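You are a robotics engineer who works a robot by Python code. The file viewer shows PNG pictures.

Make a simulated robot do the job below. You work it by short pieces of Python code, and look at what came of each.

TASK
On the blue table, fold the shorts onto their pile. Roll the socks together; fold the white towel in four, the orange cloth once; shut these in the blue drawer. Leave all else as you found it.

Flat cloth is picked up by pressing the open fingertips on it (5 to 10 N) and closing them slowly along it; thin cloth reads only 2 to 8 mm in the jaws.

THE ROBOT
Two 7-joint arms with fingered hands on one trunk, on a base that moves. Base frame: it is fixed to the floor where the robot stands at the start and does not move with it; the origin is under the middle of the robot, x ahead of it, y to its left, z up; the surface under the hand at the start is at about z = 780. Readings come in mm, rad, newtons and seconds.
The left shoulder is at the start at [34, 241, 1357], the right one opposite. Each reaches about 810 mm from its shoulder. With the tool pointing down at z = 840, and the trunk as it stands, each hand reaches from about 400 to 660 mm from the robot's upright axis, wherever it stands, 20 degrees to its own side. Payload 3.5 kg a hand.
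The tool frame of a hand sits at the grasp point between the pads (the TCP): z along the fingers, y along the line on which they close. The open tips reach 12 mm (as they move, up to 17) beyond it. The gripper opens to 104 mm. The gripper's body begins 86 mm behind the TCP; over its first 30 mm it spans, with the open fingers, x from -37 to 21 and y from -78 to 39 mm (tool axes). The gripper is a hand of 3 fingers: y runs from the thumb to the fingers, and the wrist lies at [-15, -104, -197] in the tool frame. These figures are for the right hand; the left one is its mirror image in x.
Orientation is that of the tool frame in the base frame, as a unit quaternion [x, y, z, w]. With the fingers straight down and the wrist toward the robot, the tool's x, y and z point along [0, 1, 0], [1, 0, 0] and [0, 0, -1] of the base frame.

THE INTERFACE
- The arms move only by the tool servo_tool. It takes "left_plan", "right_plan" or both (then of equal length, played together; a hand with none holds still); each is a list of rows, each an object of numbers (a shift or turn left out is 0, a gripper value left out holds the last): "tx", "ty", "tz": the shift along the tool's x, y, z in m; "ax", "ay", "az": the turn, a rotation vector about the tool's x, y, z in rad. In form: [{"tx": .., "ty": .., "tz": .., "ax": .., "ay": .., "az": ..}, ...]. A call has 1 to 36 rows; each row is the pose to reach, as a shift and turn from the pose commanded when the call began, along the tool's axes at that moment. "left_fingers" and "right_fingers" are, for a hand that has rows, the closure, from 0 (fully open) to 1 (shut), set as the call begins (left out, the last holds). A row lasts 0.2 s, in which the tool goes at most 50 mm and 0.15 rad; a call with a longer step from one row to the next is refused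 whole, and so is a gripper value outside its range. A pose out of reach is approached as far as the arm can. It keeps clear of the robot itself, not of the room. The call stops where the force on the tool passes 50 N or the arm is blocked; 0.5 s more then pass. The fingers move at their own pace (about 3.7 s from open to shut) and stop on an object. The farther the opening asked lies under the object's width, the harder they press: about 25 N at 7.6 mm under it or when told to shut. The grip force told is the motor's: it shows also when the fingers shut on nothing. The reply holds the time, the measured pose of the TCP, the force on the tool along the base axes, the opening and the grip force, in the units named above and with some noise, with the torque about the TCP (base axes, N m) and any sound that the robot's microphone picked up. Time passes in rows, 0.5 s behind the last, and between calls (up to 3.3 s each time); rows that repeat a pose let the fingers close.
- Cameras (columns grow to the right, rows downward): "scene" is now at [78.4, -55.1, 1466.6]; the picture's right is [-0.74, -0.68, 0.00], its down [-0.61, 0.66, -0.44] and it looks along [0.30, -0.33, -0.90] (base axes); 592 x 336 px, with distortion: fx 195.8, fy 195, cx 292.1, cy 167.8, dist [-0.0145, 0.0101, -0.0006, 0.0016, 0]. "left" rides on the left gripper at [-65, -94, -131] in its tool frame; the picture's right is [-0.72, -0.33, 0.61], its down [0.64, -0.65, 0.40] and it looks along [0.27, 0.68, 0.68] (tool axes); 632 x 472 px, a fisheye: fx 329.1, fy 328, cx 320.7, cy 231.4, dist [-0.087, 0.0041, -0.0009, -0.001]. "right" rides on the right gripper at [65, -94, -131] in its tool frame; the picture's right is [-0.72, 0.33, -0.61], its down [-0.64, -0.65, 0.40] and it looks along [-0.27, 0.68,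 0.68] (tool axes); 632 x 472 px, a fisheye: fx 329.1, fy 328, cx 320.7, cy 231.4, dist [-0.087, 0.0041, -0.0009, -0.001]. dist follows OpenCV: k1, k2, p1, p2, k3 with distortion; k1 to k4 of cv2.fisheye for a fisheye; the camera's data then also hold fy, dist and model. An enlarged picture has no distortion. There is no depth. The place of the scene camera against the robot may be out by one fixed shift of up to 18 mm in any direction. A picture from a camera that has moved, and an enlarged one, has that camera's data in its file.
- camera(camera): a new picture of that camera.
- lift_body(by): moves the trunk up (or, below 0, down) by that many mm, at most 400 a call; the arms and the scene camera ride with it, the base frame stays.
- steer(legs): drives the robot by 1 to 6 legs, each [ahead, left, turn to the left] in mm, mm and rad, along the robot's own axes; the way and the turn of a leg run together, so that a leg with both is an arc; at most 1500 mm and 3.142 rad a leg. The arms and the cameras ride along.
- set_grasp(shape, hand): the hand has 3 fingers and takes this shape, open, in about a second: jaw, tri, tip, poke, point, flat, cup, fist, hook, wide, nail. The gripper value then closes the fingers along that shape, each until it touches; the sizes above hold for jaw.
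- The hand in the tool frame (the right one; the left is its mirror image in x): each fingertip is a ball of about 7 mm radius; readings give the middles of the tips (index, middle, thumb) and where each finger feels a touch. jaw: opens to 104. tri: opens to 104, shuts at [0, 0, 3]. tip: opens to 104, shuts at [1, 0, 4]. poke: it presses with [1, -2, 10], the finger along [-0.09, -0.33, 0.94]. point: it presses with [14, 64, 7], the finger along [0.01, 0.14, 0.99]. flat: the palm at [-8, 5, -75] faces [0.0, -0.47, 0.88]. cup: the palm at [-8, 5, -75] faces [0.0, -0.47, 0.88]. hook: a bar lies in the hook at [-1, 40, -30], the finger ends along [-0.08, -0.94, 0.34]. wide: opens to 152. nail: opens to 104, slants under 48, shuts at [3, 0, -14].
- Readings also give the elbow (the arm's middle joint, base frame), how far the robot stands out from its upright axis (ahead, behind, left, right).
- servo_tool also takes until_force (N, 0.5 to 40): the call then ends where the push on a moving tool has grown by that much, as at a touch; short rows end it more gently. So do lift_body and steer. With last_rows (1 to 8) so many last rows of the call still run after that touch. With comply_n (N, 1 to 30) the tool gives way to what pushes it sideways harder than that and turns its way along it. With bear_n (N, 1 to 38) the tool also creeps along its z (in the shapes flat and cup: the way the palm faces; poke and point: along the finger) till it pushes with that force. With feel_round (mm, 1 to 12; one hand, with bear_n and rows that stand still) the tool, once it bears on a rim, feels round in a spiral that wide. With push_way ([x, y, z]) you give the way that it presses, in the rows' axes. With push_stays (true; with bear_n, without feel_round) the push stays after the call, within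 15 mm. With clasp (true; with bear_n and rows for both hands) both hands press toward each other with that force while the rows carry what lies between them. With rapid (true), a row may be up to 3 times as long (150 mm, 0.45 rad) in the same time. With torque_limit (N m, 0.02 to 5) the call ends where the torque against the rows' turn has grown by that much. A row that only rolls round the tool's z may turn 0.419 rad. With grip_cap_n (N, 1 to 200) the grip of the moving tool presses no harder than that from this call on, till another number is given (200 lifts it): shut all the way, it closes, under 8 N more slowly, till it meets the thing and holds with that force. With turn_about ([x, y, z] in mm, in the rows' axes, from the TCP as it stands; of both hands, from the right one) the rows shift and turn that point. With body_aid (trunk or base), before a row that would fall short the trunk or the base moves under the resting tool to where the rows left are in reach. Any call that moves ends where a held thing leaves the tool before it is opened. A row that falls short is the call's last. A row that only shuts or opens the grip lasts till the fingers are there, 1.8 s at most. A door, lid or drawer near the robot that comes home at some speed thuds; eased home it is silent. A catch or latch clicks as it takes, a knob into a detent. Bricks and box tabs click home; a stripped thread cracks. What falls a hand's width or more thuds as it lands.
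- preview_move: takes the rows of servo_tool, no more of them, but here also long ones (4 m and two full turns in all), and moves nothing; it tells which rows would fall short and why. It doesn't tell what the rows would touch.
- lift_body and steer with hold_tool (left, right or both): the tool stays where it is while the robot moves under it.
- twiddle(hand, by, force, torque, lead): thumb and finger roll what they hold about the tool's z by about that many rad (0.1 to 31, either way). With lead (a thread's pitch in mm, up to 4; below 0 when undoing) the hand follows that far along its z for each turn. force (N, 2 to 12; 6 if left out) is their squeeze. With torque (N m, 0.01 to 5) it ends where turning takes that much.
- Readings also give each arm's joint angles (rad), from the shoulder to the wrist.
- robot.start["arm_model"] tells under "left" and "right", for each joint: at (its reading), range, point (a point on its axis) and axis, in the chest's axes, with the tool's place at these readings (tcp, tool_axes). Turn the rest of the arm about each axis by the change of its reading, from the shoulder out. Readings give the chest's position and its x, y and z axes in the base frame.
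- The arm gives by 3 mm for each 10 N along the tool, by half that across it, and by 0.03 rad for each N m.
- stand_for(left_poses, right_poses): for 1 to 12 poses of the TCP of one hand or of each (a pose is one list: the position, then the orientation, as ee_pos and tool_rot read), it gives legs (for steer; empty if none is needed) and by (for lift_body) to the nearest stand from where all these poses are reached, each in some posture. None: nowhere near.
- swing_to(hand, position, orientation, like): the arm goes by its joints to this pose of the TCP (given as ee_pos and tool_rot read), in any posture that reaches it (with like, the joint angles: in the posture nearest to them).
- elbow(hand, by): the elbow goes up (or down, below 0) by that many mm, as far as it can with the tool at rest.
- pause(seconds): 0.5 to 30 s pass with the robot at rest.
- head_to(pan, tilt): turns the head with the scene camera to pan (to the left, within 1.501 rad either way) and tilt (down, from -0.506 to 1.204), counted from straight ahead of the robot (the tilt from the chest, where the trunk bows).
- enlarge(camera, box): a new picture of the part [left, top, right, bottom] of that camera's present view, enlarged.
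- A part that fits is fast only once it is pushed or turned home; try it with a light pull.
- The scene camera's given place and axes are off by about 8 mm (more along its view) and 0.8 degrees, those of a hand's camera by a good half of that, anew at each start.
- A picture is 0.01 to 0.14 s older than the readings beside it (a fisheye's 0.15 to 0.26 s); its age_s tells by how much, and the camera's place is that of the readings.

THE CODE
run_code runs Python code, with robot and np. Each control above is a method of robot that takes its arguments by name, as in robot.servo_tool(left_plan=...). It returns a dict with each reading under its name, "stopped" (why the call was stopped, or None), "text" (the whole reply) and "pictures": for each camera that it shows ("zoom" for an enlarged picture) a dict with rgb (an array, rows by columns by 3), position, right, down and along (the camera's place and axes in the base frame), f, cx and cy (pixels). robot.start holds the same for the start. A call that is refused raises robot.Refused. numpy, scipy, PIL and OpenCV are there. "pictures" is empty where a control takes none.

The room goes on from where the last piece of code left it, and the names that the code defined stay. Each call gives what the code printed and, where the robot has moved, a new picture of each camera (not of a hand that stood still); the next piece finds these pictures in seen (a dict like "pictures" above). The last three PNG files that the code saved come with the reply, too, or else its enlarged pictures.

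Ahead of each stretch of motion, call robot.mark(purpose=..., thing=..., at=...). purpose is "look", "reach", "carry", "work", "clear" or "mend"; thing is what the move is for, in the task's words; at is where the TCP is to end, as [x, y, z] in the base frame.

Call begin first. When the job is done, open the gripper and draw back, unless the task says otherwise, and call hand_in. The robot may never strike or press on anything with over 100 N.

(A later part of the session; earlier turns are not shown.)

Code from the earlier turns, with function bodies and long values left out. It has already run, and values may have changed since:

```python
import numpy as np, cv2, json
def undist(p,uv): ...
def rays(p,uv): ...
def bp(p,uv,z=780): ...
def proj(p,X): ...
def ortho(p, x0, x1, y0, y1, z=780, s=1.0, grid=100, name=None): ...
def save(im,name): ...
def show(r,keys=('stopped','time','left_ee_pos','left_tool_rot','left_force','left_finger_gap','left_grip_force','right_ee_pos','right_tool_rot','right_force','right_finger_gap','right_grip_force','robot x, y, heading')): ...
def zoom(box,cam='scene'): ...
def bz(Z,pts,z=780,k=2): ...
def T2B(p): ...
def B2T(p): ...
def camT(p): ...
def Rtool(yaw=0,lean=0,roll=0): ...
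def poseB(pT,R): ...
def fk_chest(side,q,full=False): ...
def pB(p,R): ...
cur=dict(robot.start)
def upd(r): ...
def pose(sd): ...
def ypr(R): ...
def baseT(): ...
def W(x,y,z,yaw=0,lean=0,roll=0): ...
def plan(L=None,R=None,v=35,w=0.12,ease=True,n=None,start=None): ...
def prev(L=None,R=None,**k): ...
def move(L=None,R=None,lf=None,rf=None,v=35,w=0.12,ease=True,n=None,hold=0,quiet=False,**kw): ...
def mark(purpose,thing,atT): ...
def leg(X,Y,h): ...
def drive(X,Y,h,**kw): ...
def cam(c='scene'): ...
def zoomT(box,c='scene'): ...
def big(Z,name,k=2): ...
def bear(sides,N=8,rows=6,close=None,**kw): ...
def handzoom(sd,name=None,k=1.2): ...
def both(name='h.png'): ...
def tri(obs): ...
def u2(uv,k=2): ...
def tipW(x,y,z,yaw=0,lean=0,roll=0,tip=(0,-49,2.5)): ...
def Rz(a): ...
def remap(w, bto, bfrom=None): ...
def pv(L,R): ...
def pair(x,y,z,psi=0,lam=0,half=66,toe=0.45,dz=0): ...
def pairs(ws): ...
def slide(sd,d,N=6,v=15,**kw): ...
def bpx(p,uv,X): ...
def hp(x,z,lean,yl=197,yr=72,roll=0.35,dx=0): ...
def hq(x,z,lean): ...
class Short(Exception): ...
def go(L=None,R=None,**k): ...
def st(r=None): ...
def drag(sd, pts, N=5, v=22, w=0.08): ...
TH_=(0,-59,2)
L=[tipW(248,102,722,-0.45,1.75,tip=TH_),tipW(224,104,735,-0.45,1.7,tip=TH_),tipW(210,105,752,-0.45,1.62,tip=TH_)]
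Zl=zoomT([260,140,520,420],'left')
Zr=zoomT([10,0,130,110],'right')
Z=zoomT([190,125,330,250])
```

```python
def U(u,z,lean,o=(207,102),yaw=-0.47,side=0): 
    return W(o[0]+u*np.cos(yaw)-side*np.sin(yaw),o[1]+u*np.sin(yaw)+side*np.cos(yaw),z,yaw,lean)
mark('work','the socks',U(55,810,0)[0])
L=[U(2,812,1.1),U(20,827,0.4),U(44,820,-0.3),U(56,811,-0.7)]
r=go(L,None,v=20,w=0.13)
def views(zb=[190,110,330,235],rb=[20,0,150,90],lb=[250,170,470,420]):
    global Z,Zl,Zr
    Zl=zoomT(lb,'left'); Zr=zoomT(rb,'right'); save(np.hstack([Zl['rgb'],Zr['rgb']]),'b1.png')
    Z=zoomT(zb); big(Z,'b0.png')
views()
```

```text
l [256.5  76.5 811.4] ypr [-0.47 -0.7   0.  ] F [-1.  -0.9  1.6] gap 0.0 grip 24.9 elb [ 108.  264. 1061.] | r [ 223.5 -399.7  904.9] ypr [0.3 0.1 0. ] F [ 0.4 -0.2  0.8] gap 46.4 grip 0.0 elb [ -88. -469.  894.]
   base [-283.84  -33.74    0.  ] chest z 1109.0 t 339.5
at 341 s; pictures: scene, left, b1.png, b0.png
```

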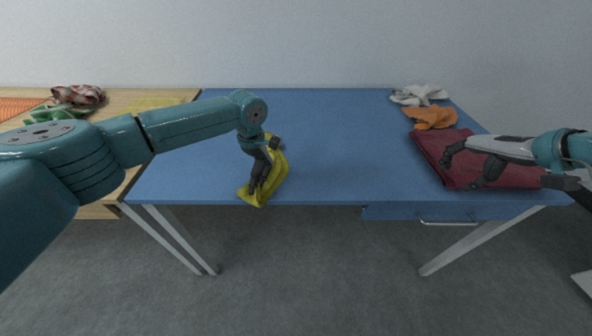

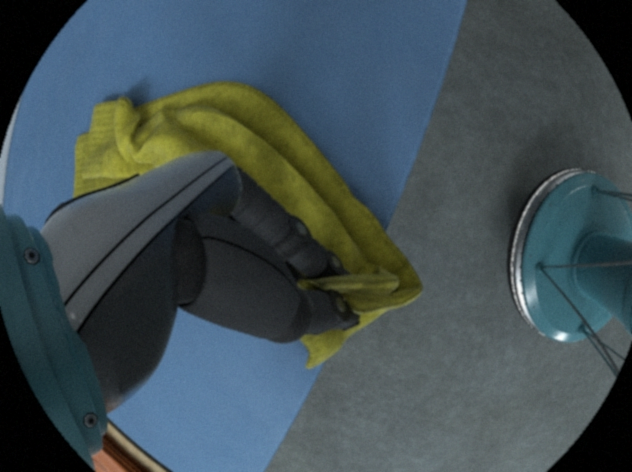

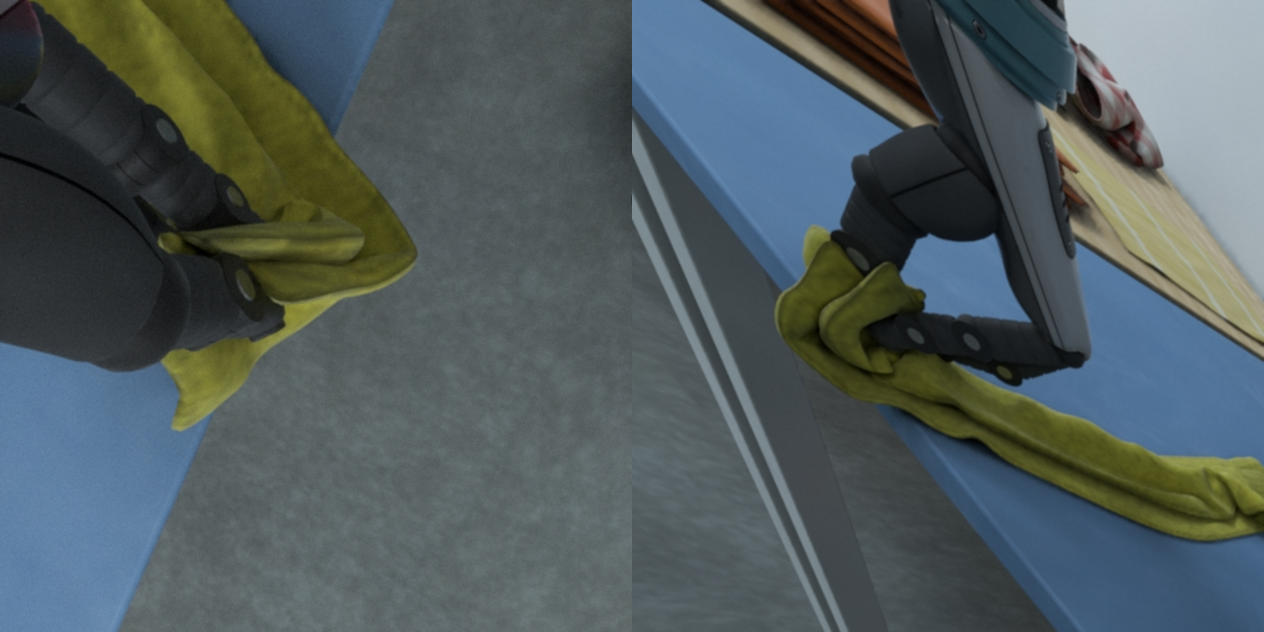

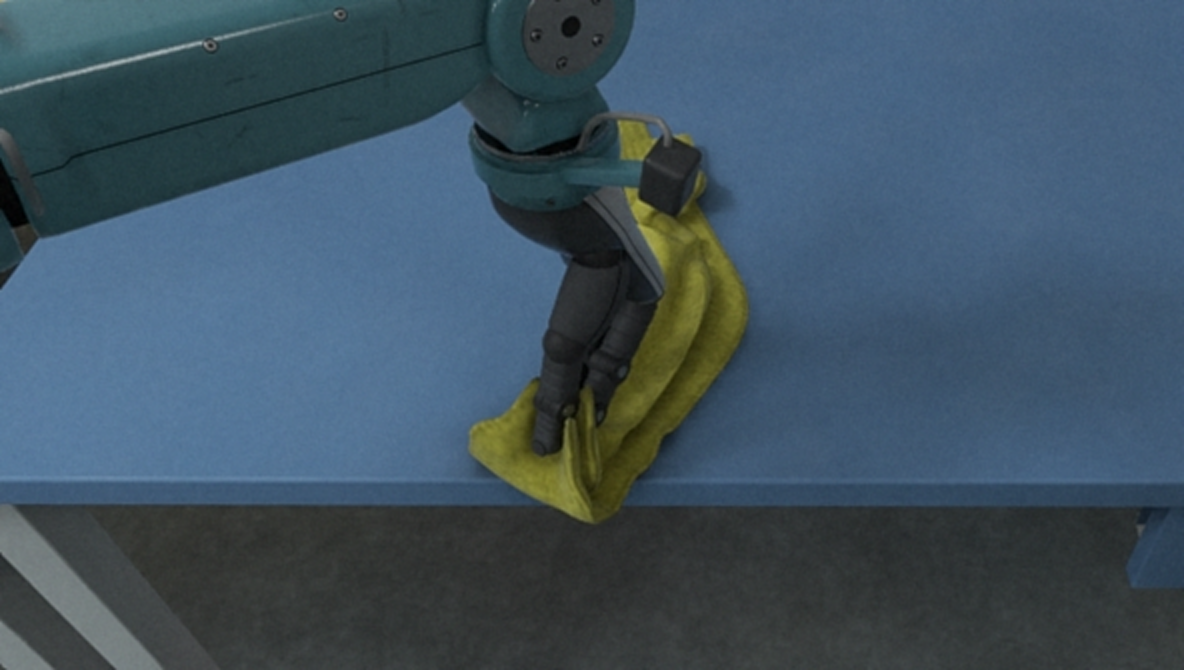

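```python
r=move([U(66,814,-0.7)],None,n=5,lf=0.84)
r=go([U(108,817,-0.7),U(118,840,-0.55),U(70,862,0.0)],None,v=18,w=0.13)
views()
```

```text
l [266.5  71.7 813.7] ypr [-0.47 -0.7   0.  ] F [-1.6 -1.4  1.7] gap 17.5 grip 0.1 elb [ 110.  251. 1062.] | r [ 223.5 -399.7  904.8] ypr [0.3 0.1 0. ] F [0.5 0.2 0.8] gap 46.4 grip 0.0 elb [ -88. -469.  894.]
   base [-283.84  -33.74    0.  ] chest z 1109.0 t 345.9
l [269.1  71.3 862.1] ypr [-0.47 -0.    0.  ] F [ 0.   0.  -0.1] gap 17.5 grip 0.0 elb [  58.  382. 1069.] | r [ 223.6 -399.7  904.7] ypr [0.3 0.1 0. ] F [ 0.3 -0.1  0.8] gap 46.4 grip 0.0 elb [ -88. -469.  894.]
   base [-283.8   -33.83    0.  ] chest z 1108.6 t 348.7
at 350 s; pictures: scene, left, b1.png, b0.png
```

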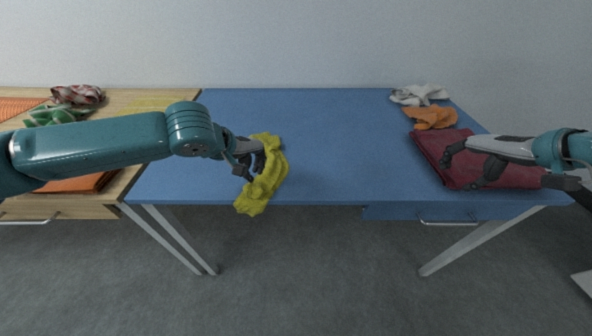

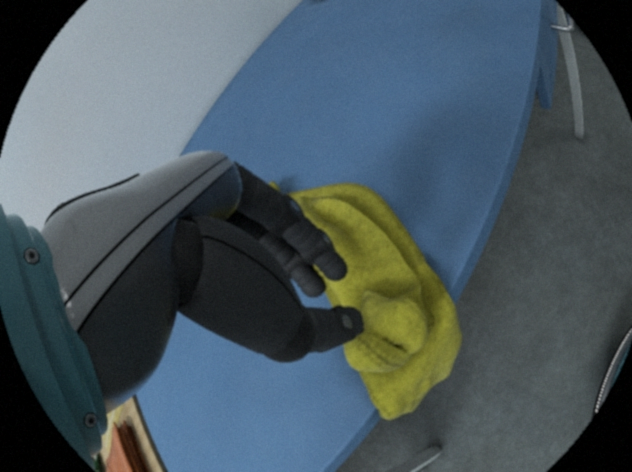

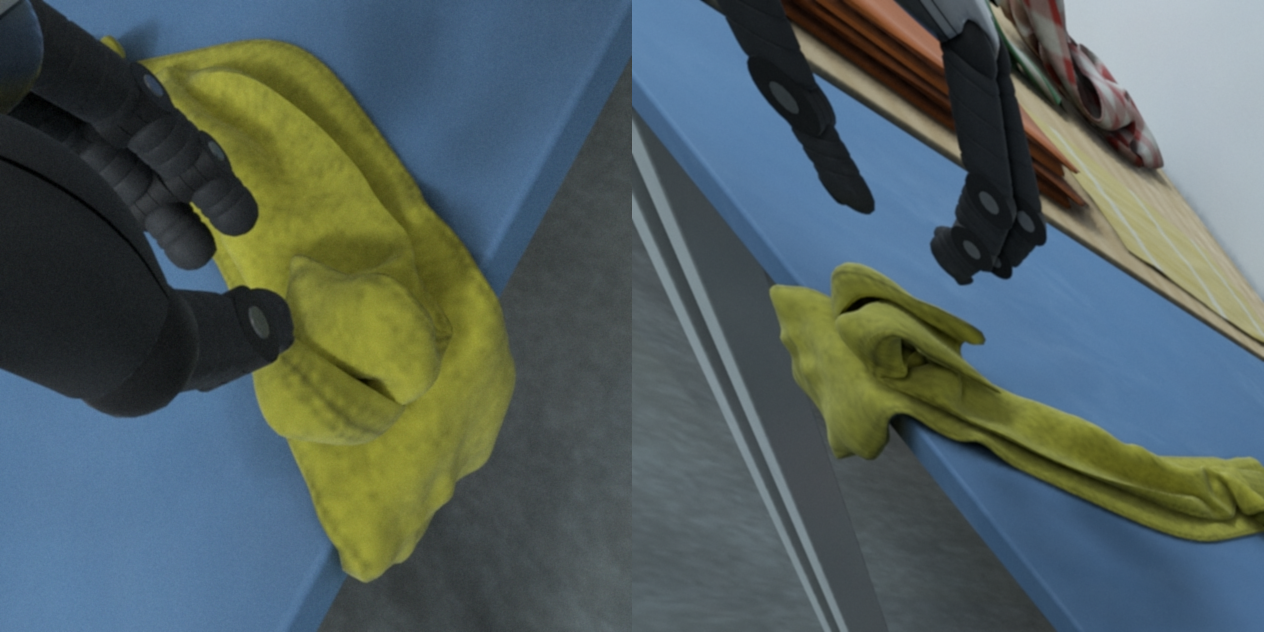

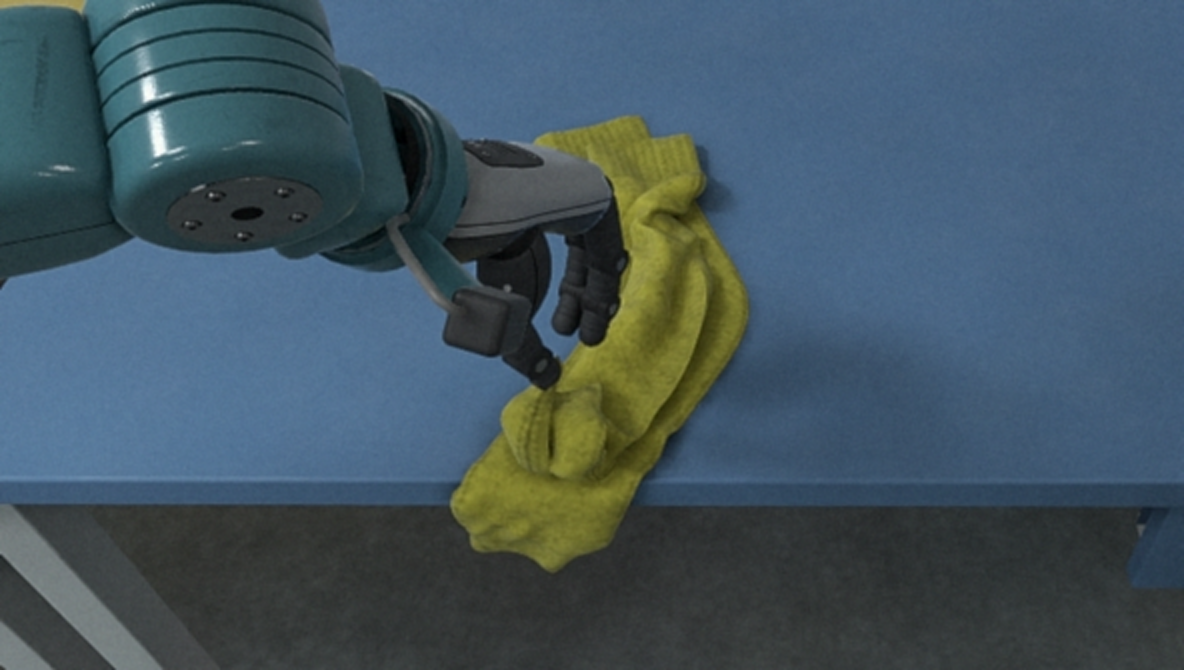

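```python
st()
views()
S=cam('scene'); save(cv2.resize(S['rgb'],None,fx=2,fy=2,interpolation=cv2.INTER_CUBIC),'s.png')
```

```text
l [269.1  71.3 862.1] ypr [-0.47 -0.    0.  ] F [ 0.   0.  -0.1] gap 17.5 grip 0.0 elb [  58.  382. 1069.] | r [ 223.6 -399.7  904.7] ypr [0.3 0.1 0. ] F [ 0.3 -0.1  0.8] gap 46.4 grip 0.0 elb [ -88. -469.  894.]
   base [-283.8   -33.83    0.  ] chest z 1108.6 t 348.7
at 350 s; pictures: b1.png, b0.png, s.png
```

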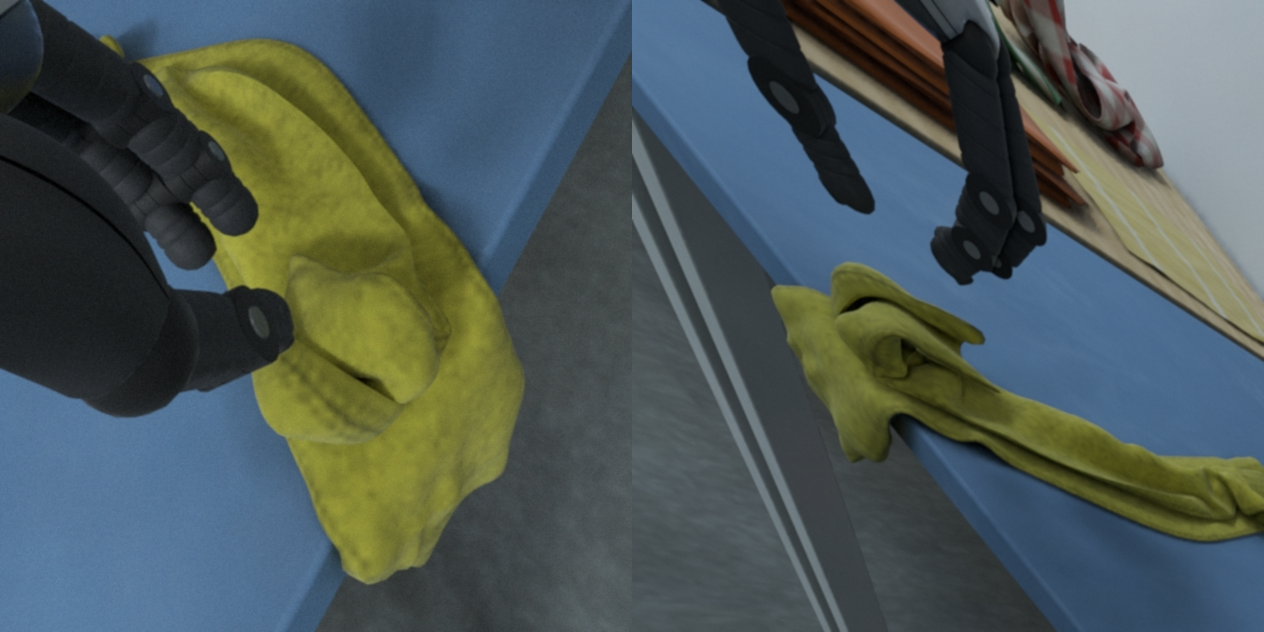

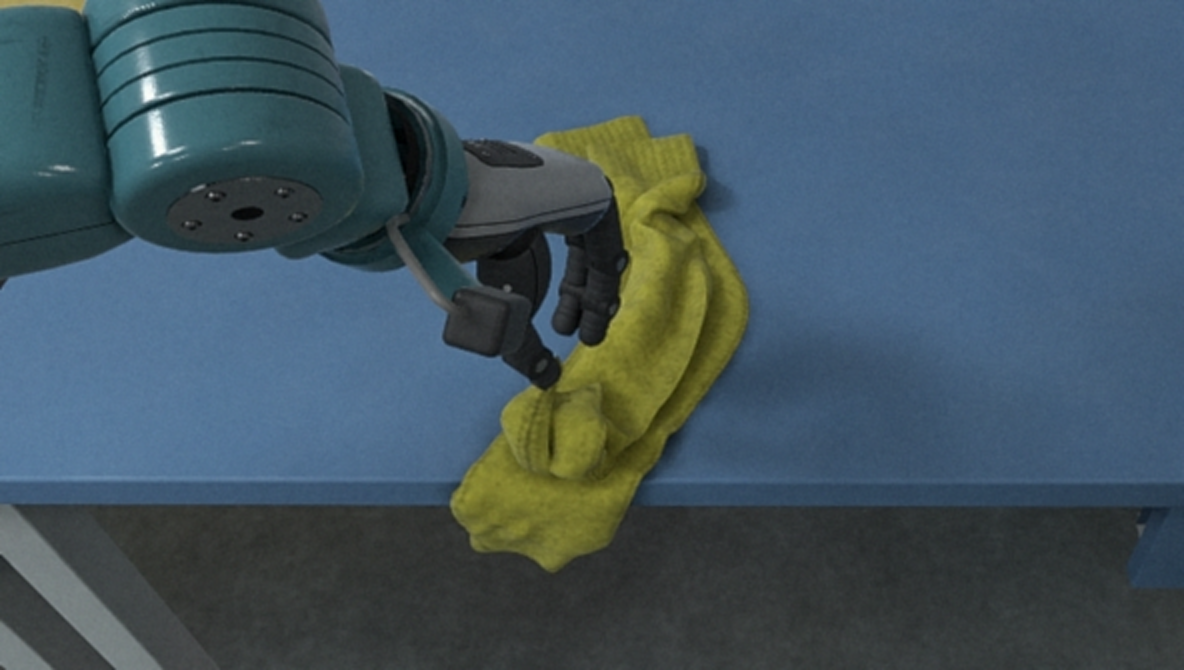

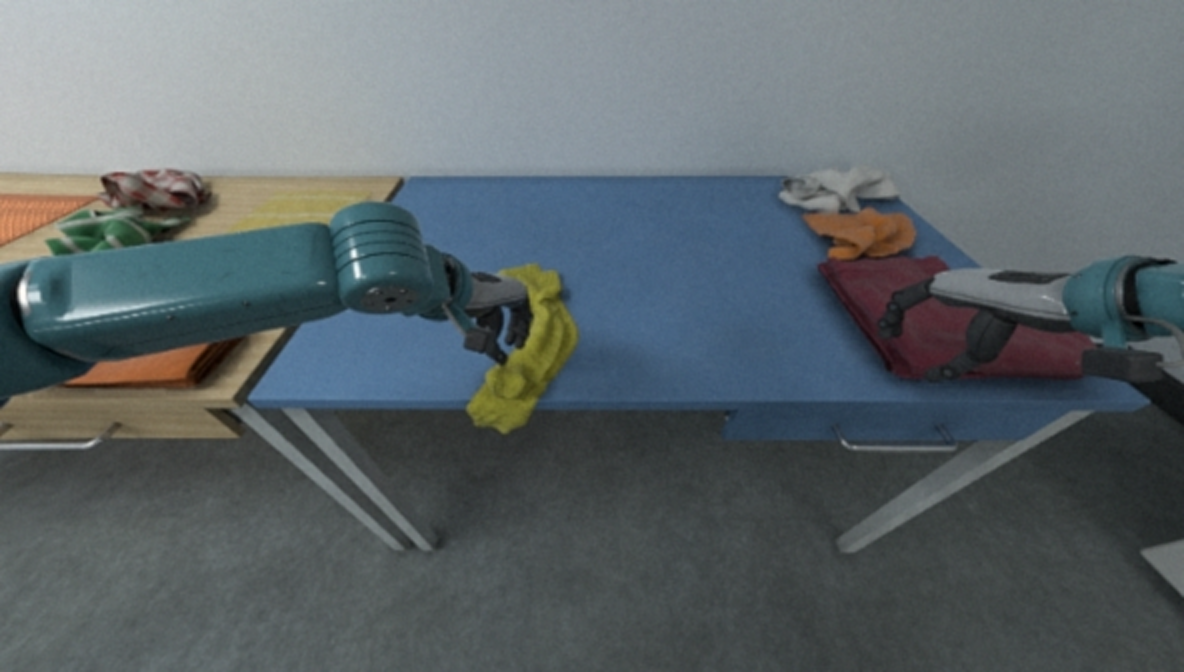

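```python
Sz=zoomT([225,170,315,225]); save(Sz['rgb'],'z0.png'); print(Sz['rgb'].shape)
o1=ortho(Z,170,400,-30,170,z=790,s=3,grid=20)
o2=ortho(Zl,170,400,-30,170,z=790,s=3,grid=20)
save(np.hstack([o1,o2]),'o.png')
# side view from right cam, projected on the sock's mid plane
def sideview(p,o=(207,102),yaw=-0.47,side=0,u0=-40,u1=200,z0=740,z1=880,s=4,name=None):
    us=np.arange(u0,u1,1/s); zs=np.arange(z1,z0,-1/s); Uu,Zz=np.meshgrid(us,zs)
    P=np.stack([o[0]+Uu.ravel()*np.cos(yaw)-side*np.sin(yaw),o[1]+Uu.ravel()*np.sin(yaw)+side*np.cos(yaw),Zz.ravel()],1)
    u=proj(p,P).astype(np.float32)
    im=cv2.remap(np.ascontiguousarray(p['rgb']),u[:,0].reshape(Uu.shape),u[:,1].reshape(Uu.shape),cv2.INTER_CUBIC)
    im=np.clip(im.astype(float)*1.4,0,255).astype(np.uint8)
    ov=im.copy()
    for a in range(int(np.ceil(u0/20))*20,int(u1),20):
        c=int((a-u0)*s); cv2.line(ov,(c,0),(c,im.shape[0]),(255,255,255),1)
    for a in range(int(np.ceil(z0/20))*20,int(z1),20):
        c=int((z1-a)*s); cv2.line(ov,(0,c),(im.shape[1],c),(255,255,255),1)
    im=cv2.addWeighted(im,0.75,ov,0.25,0)
    for a in range(int(np.ceil(u0/20))*20,int(u1),20): cv2.putText(im,str(a),(int((a-u0)*s)+2,12),cv2.FONT_HERSHEY_SIMPLEX,0.4,(255,255,255),1,cv2.LINE_AA)
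    for a in range(int(np.ceil(z0/20))*20,int(z1),20): cv2.putText(im,str(a),(2,int((z1-a)*s)-2),cv2.FONT_HERSHEY_SIMPLEX,0.4,(255,255,255),1,cv2.LINE_AA)
    if name: save(im,name)
    return im
Zr=zoomT([0,0,170,110],'right')
sideview(Zr,name='sv.png',z1=940)
print(Zr['position'])
for j in robot.start['arm_model']['left'].items(): print(j)
```

```text
(335, 592, 3)
[ 104.08984396 -370.02280252 1025.9       ]
('at', [0.05934, -0.01012, -1.12225, 1.63293, -0.57125, -1.37392, 1.15925])
('range', [[-1.15192, 2.96706], [-0.40143, 2.56563], [-2.56563, 2.56563], [0.03491, 2.51327], [-2.86234, 2.86234], [-2.00713, 2.00713], [-3.00197, 3.00197]])
('point', [[20.0, 173.5, 0.0], [20.0, 240.5, 0.0], [25.4, 239.6, -90.3], [50.3, 211.6, -300.1], [90.9, 129.6, -320.0], [171.8, -40.5, -301.7], [206.6, -40.5, -344.3]])
('axis', [[0.0, -1.0, 0.0], [0.9982, 0.0, 0.0592], [-0.0592, 0.01, 0.9982], [-0.8998, -0.4336, -0.049], [-0.4278, 0.8987, -0.0967], [-0.7105, -0.4004, -0.5787], [-0.6316, 0.0003, 0.7753]])
('slides', [False, False, False, False, False, False, False])
('tcp', [283.7, -55.7, -494.8])
('tool_axes', [[-0.0001, 1.0, -0.0005], [0.9993, 0.0001, 0.0379], [0.0379, -0.0005, -0.9993]])
at 350 s; pictures: z0.png, o.png, sv.png
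```

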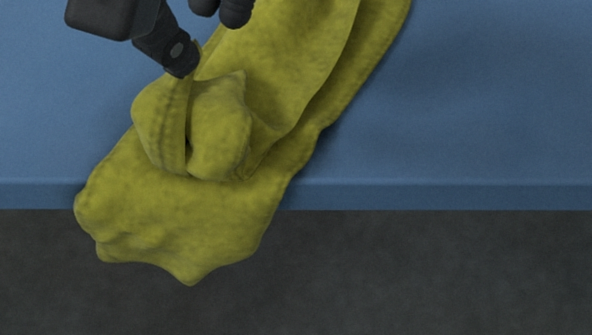

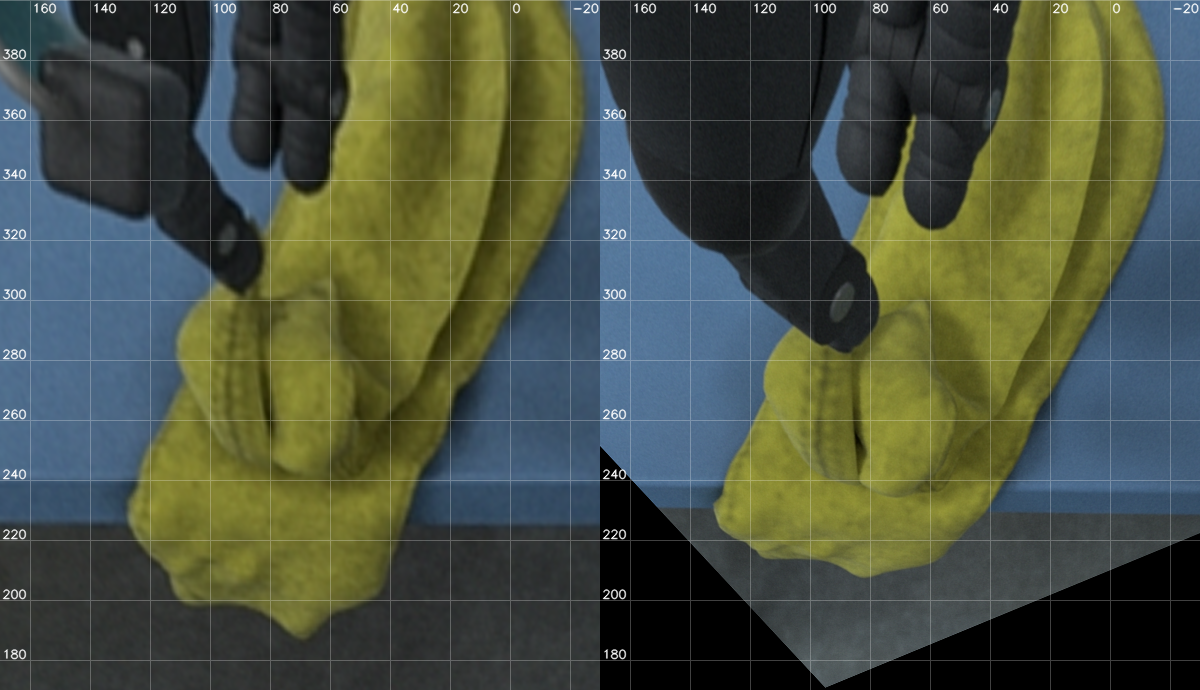

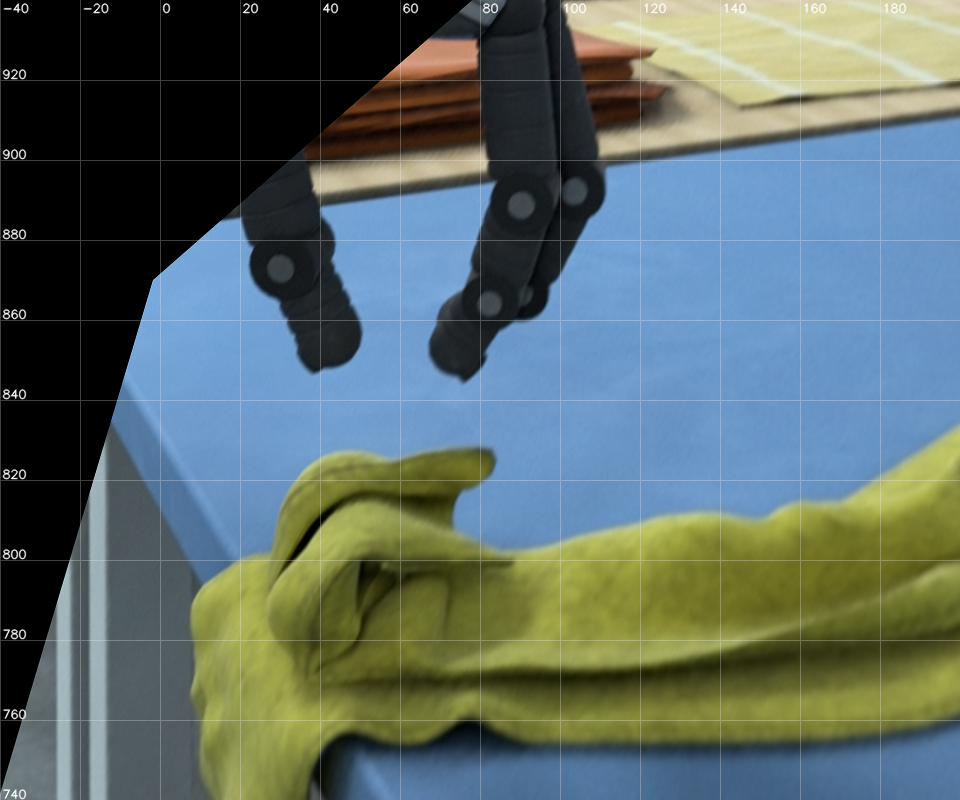

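```python
Zr0=zoomT([20,0,150,90],'right')
print(Z['position'],Zl['position'])
pS=lambda x,y: proj(Z,np.array([[x,y,790.]]))[0]
print(tri([(Sz,[190,285]),(Zl,[368,582]),(Zr0,[868-632,460])]))
print(tri([(Sz,[76,210]),(Zl,[522,375]),(Zr0,[775-632,290])]))
print(tri([(Sz,[244,72]),(Zl,[294,258]),(Zr0,[1000-632,392])]))
print(tri([(Sz,[190,285]),(Zl,[368,582])]))
print(tri([(Sz,[100,260]),(Zl,[503,478])]))
```

```text
[ -72.54181225  -33.58891893 1241.2       ] [156.42800614  55.60610484 993.6       ]
(array([242.4, 121.5, 702.4]), [32.1, 38.2, 10.2])
(array([208.5,  83.6, 809.5]), [32.9, 26.2, 10.8])
(array([288.7,  58.8, 803.8]), [5.6, 3.4, 4.9])
(array([199.7,  93.1, 807.3]), [32.1, 32.1])
(array([198. ,  93.9, 802.3]), [13.1, 13.1])
at 350 s; pictures: 444_zoom.png
```

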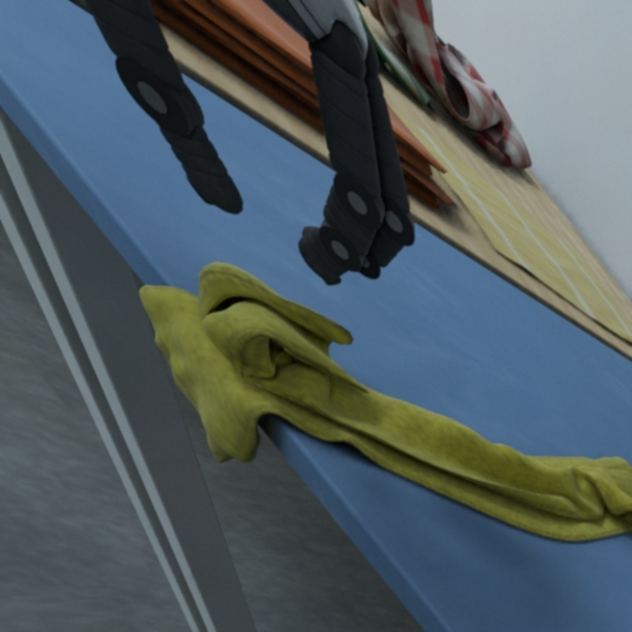

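```python
print(tri([(Sz,[76,210]),(Zl,[368,582]),(Zr0,[143,290])]))
print(tri([(Sz,[190,285]),(Zl,[503,478]),(Zr0,[222,460])]))
print(tri([(Sz,[190,285]),(Zr0,[222,460])]))
print(tri([(Sz,[255,250]),(Zl,[522,375]),(Zr0,[250,458])]))
print(tri([(Sz,[100,260]),(Zl,[425,565]),(Zr0,[175,380])]))
print(tri([(Sz,[200,45]),(Zr0,[352,340])]))
```

```text
(array([228. , 131.3, 777.1]), [5.3, 3.0, 5.7])
(array([226.1,  89.7, 714.2]), [6.0, 4.6, 4.0])
(array([224.3,  84. , 718.3]), [3.8, 3.8])
(array([228.1,  54.1, 743.4]), [5.7, 4.0, 3.6])
(array([228.3, 128.8, 734.1]), [4.8, 2.9, 5.6])
(array([288.8,  73.5, 822.8]), [4.6, 4.6])
at 350 s; pictures: none, as the robot has not moved
```

```python
YW=-0.47
def TW(x,y,z,lean,off=59,yaw=None): return tipW(x,y,z,YW if yaw is None else yaw,lean,0,tip=(0,-off,2.2))
mark('mend','socks',[215,98,812])
A=[U(15,868,0.55),U(-28,825,1.25),TW(196,110,708,1.72),TW(243,86,700,1.75)]
go(L=A,lf=0.0,v=32,w=0.13)
views()
```

```text
l [231.3  91.3 757.7] ypr [ 2.65  1.39 -3.12] F [ 4.6  2.6 -3.3] gap 98.4 grip 0.0 elb [-54. 282. 843.] | r [ 223.5 -399.7  904.8] ypr [0.3 0.1 0. ] F [ 0.8 -0.4  1. ] gap 46.4 grip 0.0 elb [ -88. -468.  895.]
   base [-283.84  -33.74    0.  ] chest z 1109.6 t 353.7
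at 354 s; pictures: scene, left, b1.png, b0.png
```

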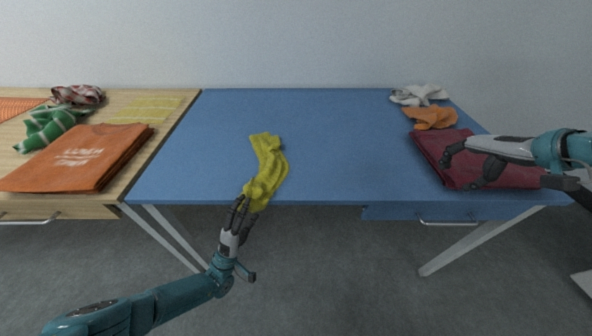

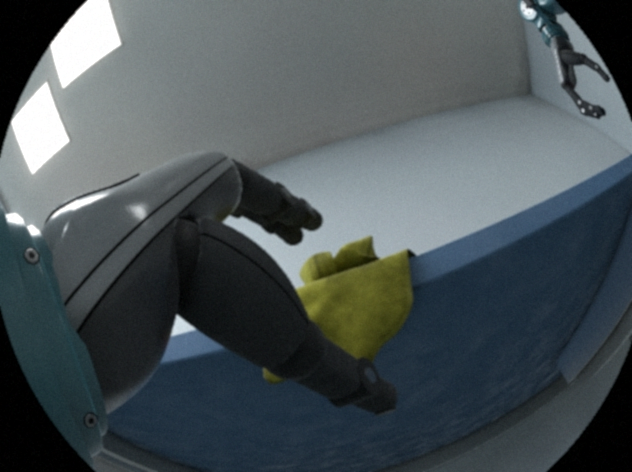

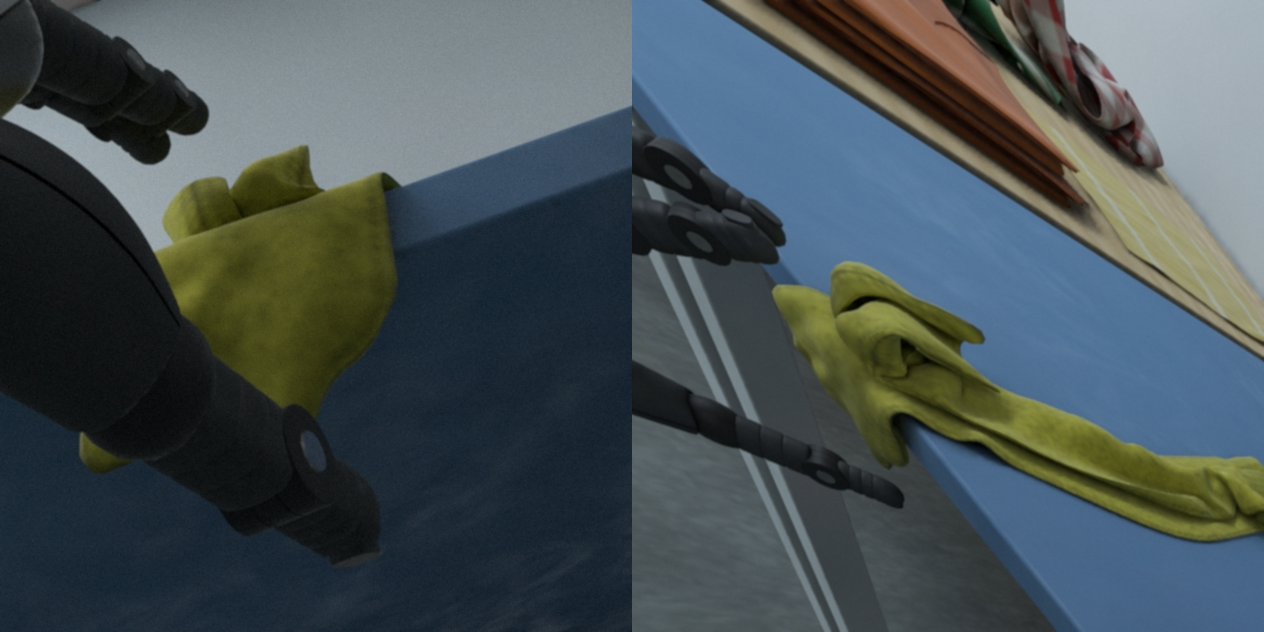

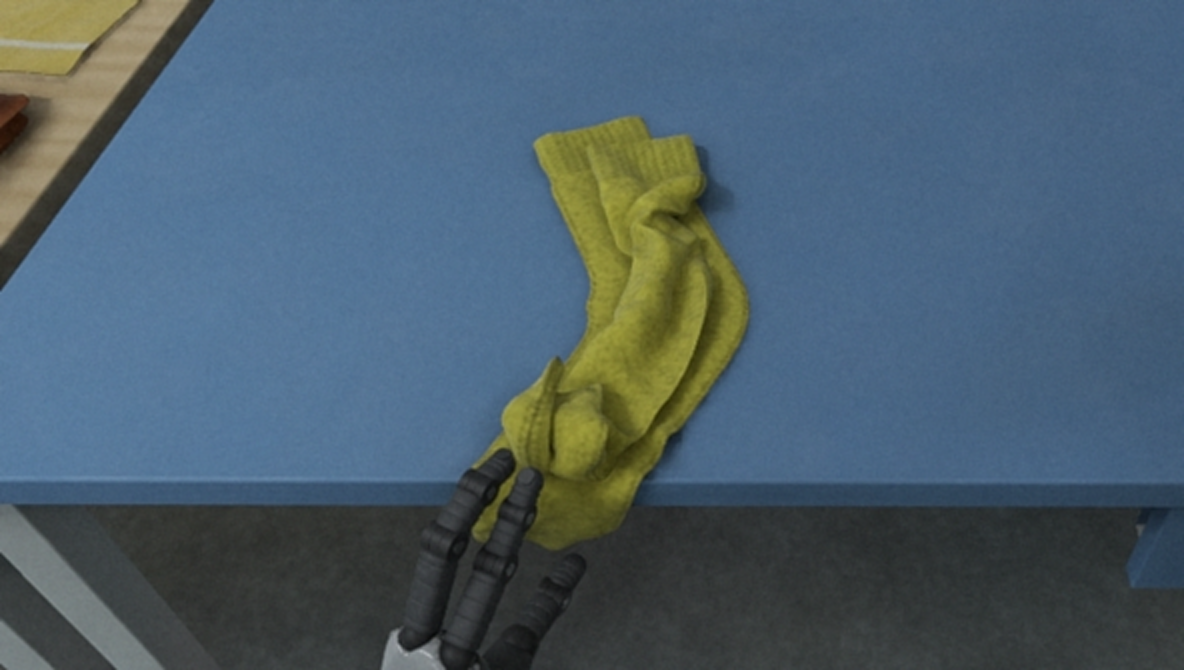

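```python
A=[TW(253,82,708,1.8,55),TW(249,84,729,1.8,49),TW(224,95,750,1.72,40),TW(208,101,786,1.55,29)]
go(L=A,lf=0.58,v=10,w=0.1)
views()
```

```text
l [206.7 101.  815.4] ypr [-0.48  1.55  0.01] F [ 3.6  1.9 -3.4] gap 42.2 grip 0.1 elb [-85. 391. 887.] | r [ 223.5 -399.6  904.8] ypr [0.3 0.1 0. ] F [ 0.6 -0.1  1.4] gap 46.4 grip 0.1 elb [ -88. -468.  895.]
   base [-283.84  -33.74    0.  ] chest z 1109.6 t 356.5
at 356 s; pictures: scene, left, b1.png, b0.png
```

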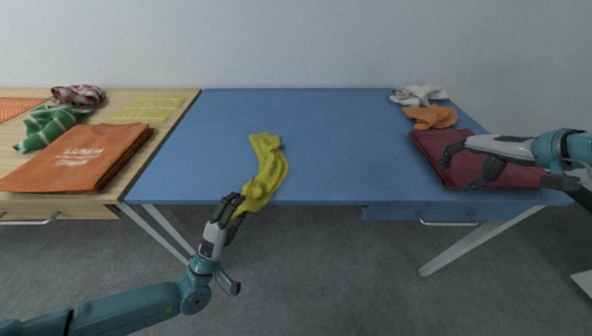

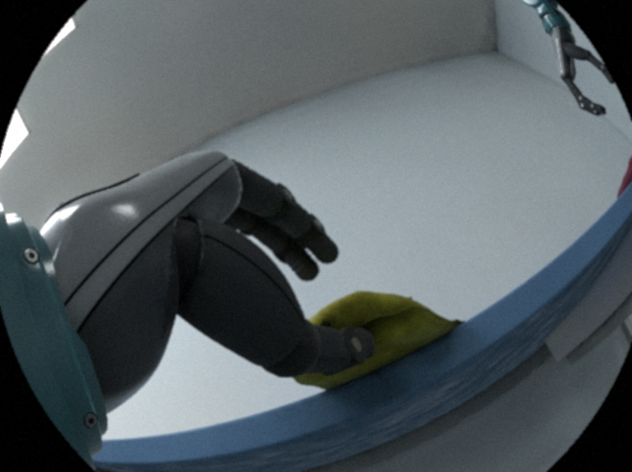

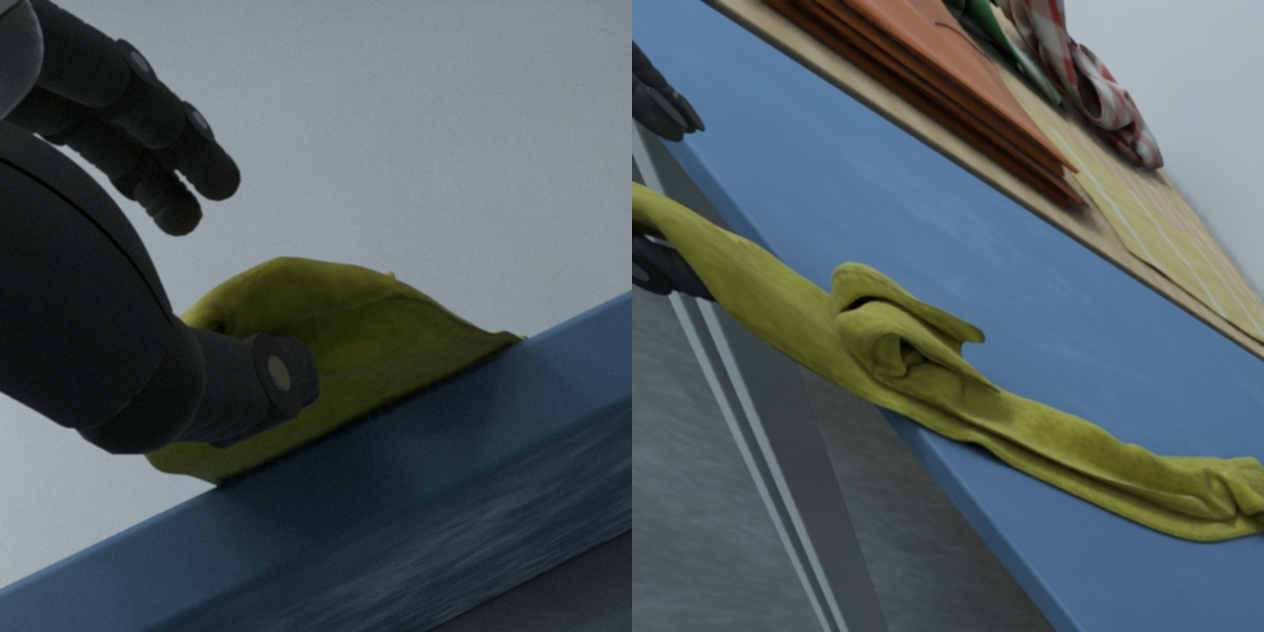

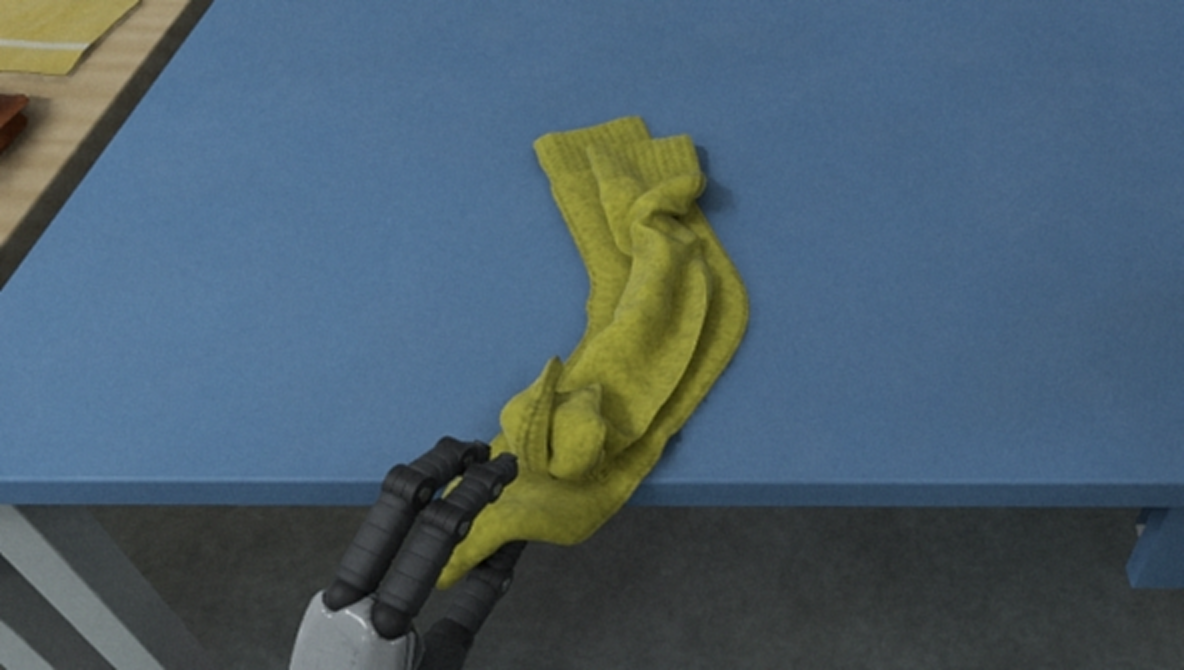

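```python
print(bz(Z,[[440,585],[575,543]],800))
mark('work','socks',U(78,826,-0.75)[0])
go(L=[U(-9,797,1.5)],lf=1.0,n=8,hold=1,ease=False)
A=[U(-4,820,1.2),U(14,841,0.75),U(42,850,0.2),U(66,843,-0.35),U(78,826,-0.75)]
go(L=A,v=14,w=0.125)
views()
```

```text
[[175. 119. 800.]
 [197.  58. 800.]]
l [199.  106.9 796.6] ypr [-0.42  1.5  -0.04] F [ 4.1  2.2 -3. ] gap 0.0 grip 24.6 elb [-91. 393. 886.] | r [ 223.5 -399.6  904.8] ypr [0.3 0.1 0. ] F [ 0.4 -0.3  1.3] gap 46.4 grip 0.0 elb [ -88. -468.  895.]
   base [-283.84  -33.74    0.  ] chest z 1109.6 t 358.7
l [276.1  66.  826.1] ypr [-0.48 -0.75 -0.  ] F [-1.1 -1.6  1.9] gap 0.0 grip 25.0 elb [ 114.  223. 1069.] | r [ 223.6 -399.6  904.8] ypr [0.3 0.1 0. ] F [ 0.7 -0.2  0.4] gap 46.4 grip 0.0 elb [ -88. -469.  894.]
   base [-283.84  -33.74    0.  ] chest z 1108.2 t 363.5
at 363 s; pictures: scene, left, b1.png, b0.png
```

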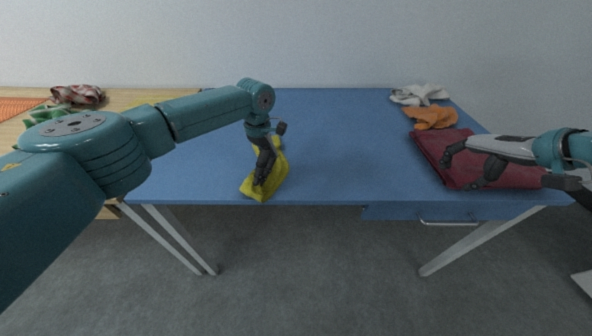

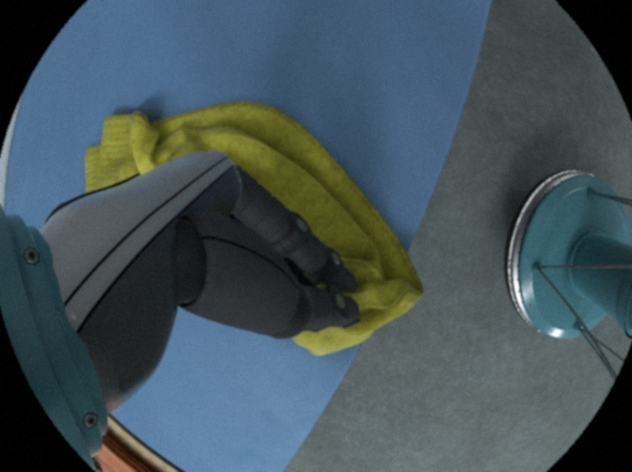

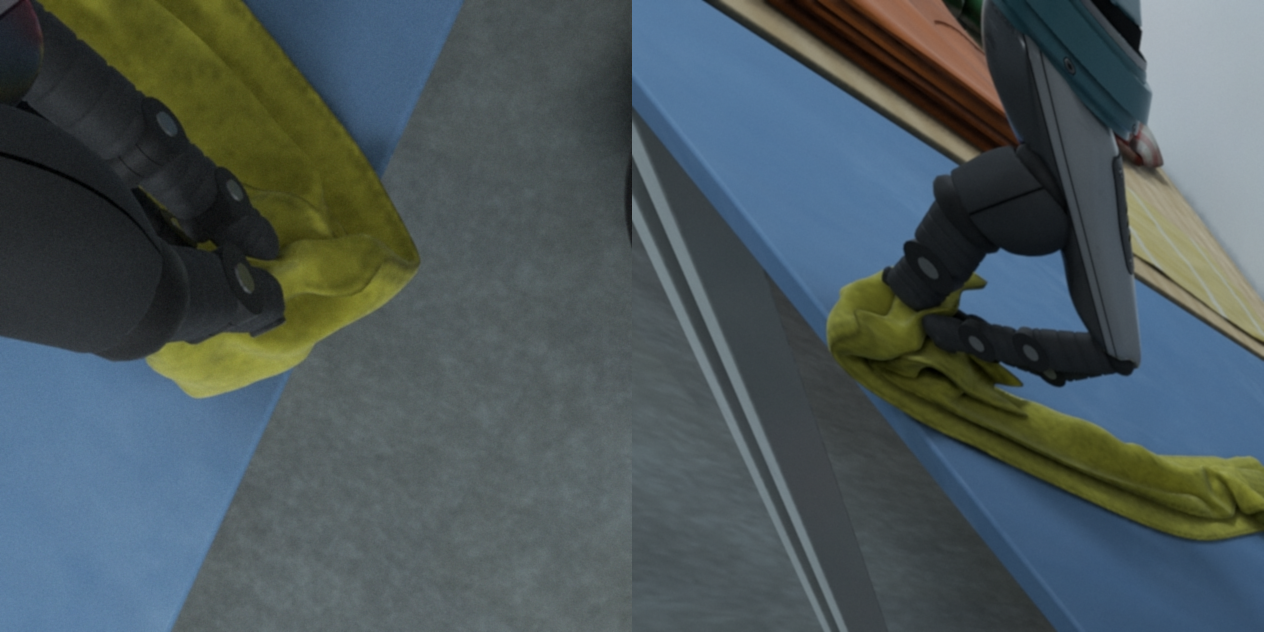

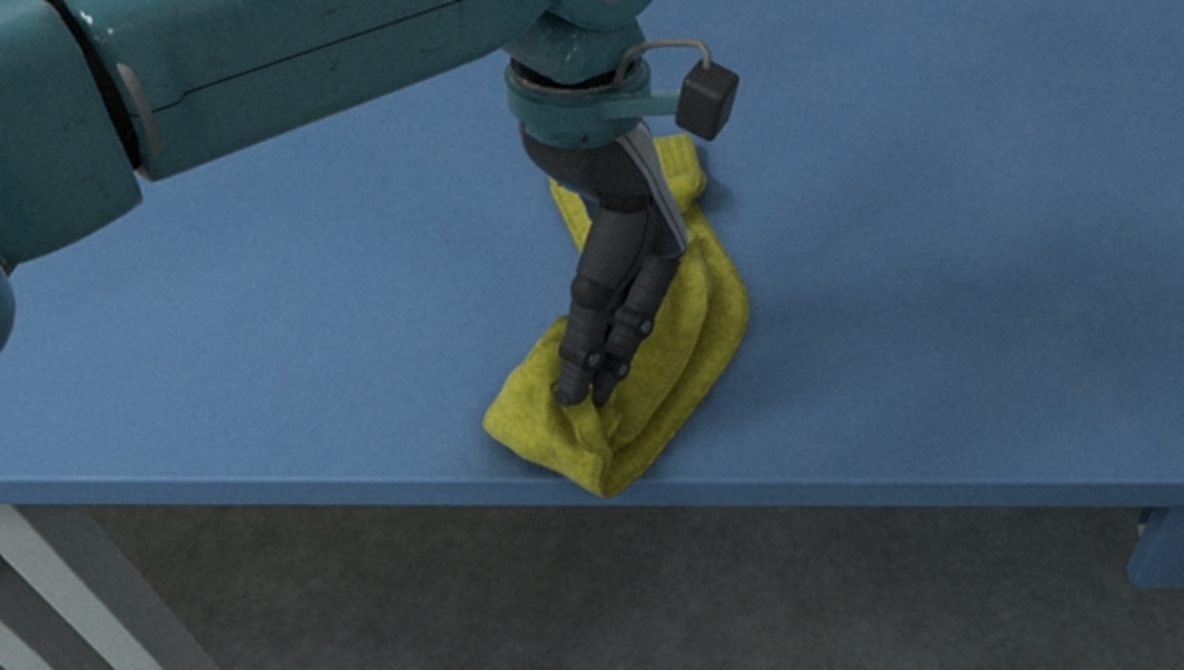

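```python
ORG=[207,102]; 
def TU(u,z,lean,gap,f=False,side=0):
    p,R=U(u,z,lean,o=ORG,yaw=YW,side=side)
    tip=np.array([0,gap/2+7,3.7]) if f else np.array([0,-gap/2-7.7,2.6])
    return (p-R@tip,R)
def clo(g): return float(np.clip(1-g/104.,0,1))
A=[TU(72,824,-0.64,11),TU(75,819,-0.45,22),TU(79,813,-0.15,40)]
go(L=A,lf=clo(40),n=7,ease=False)
def v2():
    global Z,Zl,Zr
    Zl=zoomT([250,170,470,420],'left'); Zr=zoomT([20,0,150,90],'right'); 
    Z=zoomT([205,120,325,225])
    a=cv2.resize(Z['rgb'],None,fx=632/Z['rgb'].shape[0],fy=632/Z['rgb'].shape[0],interpolation=cv2.INTER_CUBIC)
    c=a.shape[1]//2
    save(np.hstack([Zl['rgb'],Zr['rgb'],a[:,c-280:c+280]]),'b1.png')
v2()
```

```text
l [302.5  53.7 811.7] ypr [-0.47 -0.15  0.01] F [-0.6 -0.2  0.5] gap 40.3 grip 0.1 elb [  87.  329. 1056.] | r [ 223.5 -399.8  904.7] ypr [0.3 0.1 0. ] F [0.4 0.8 0.7] gap 46.4 grip 0.0 elb [ -88. -468.  895.]
   base [-283.8   -33.83    0.  ] chest z 1109.4 t 365.3
at 366 s; pictures: scene, left, b1.png
```

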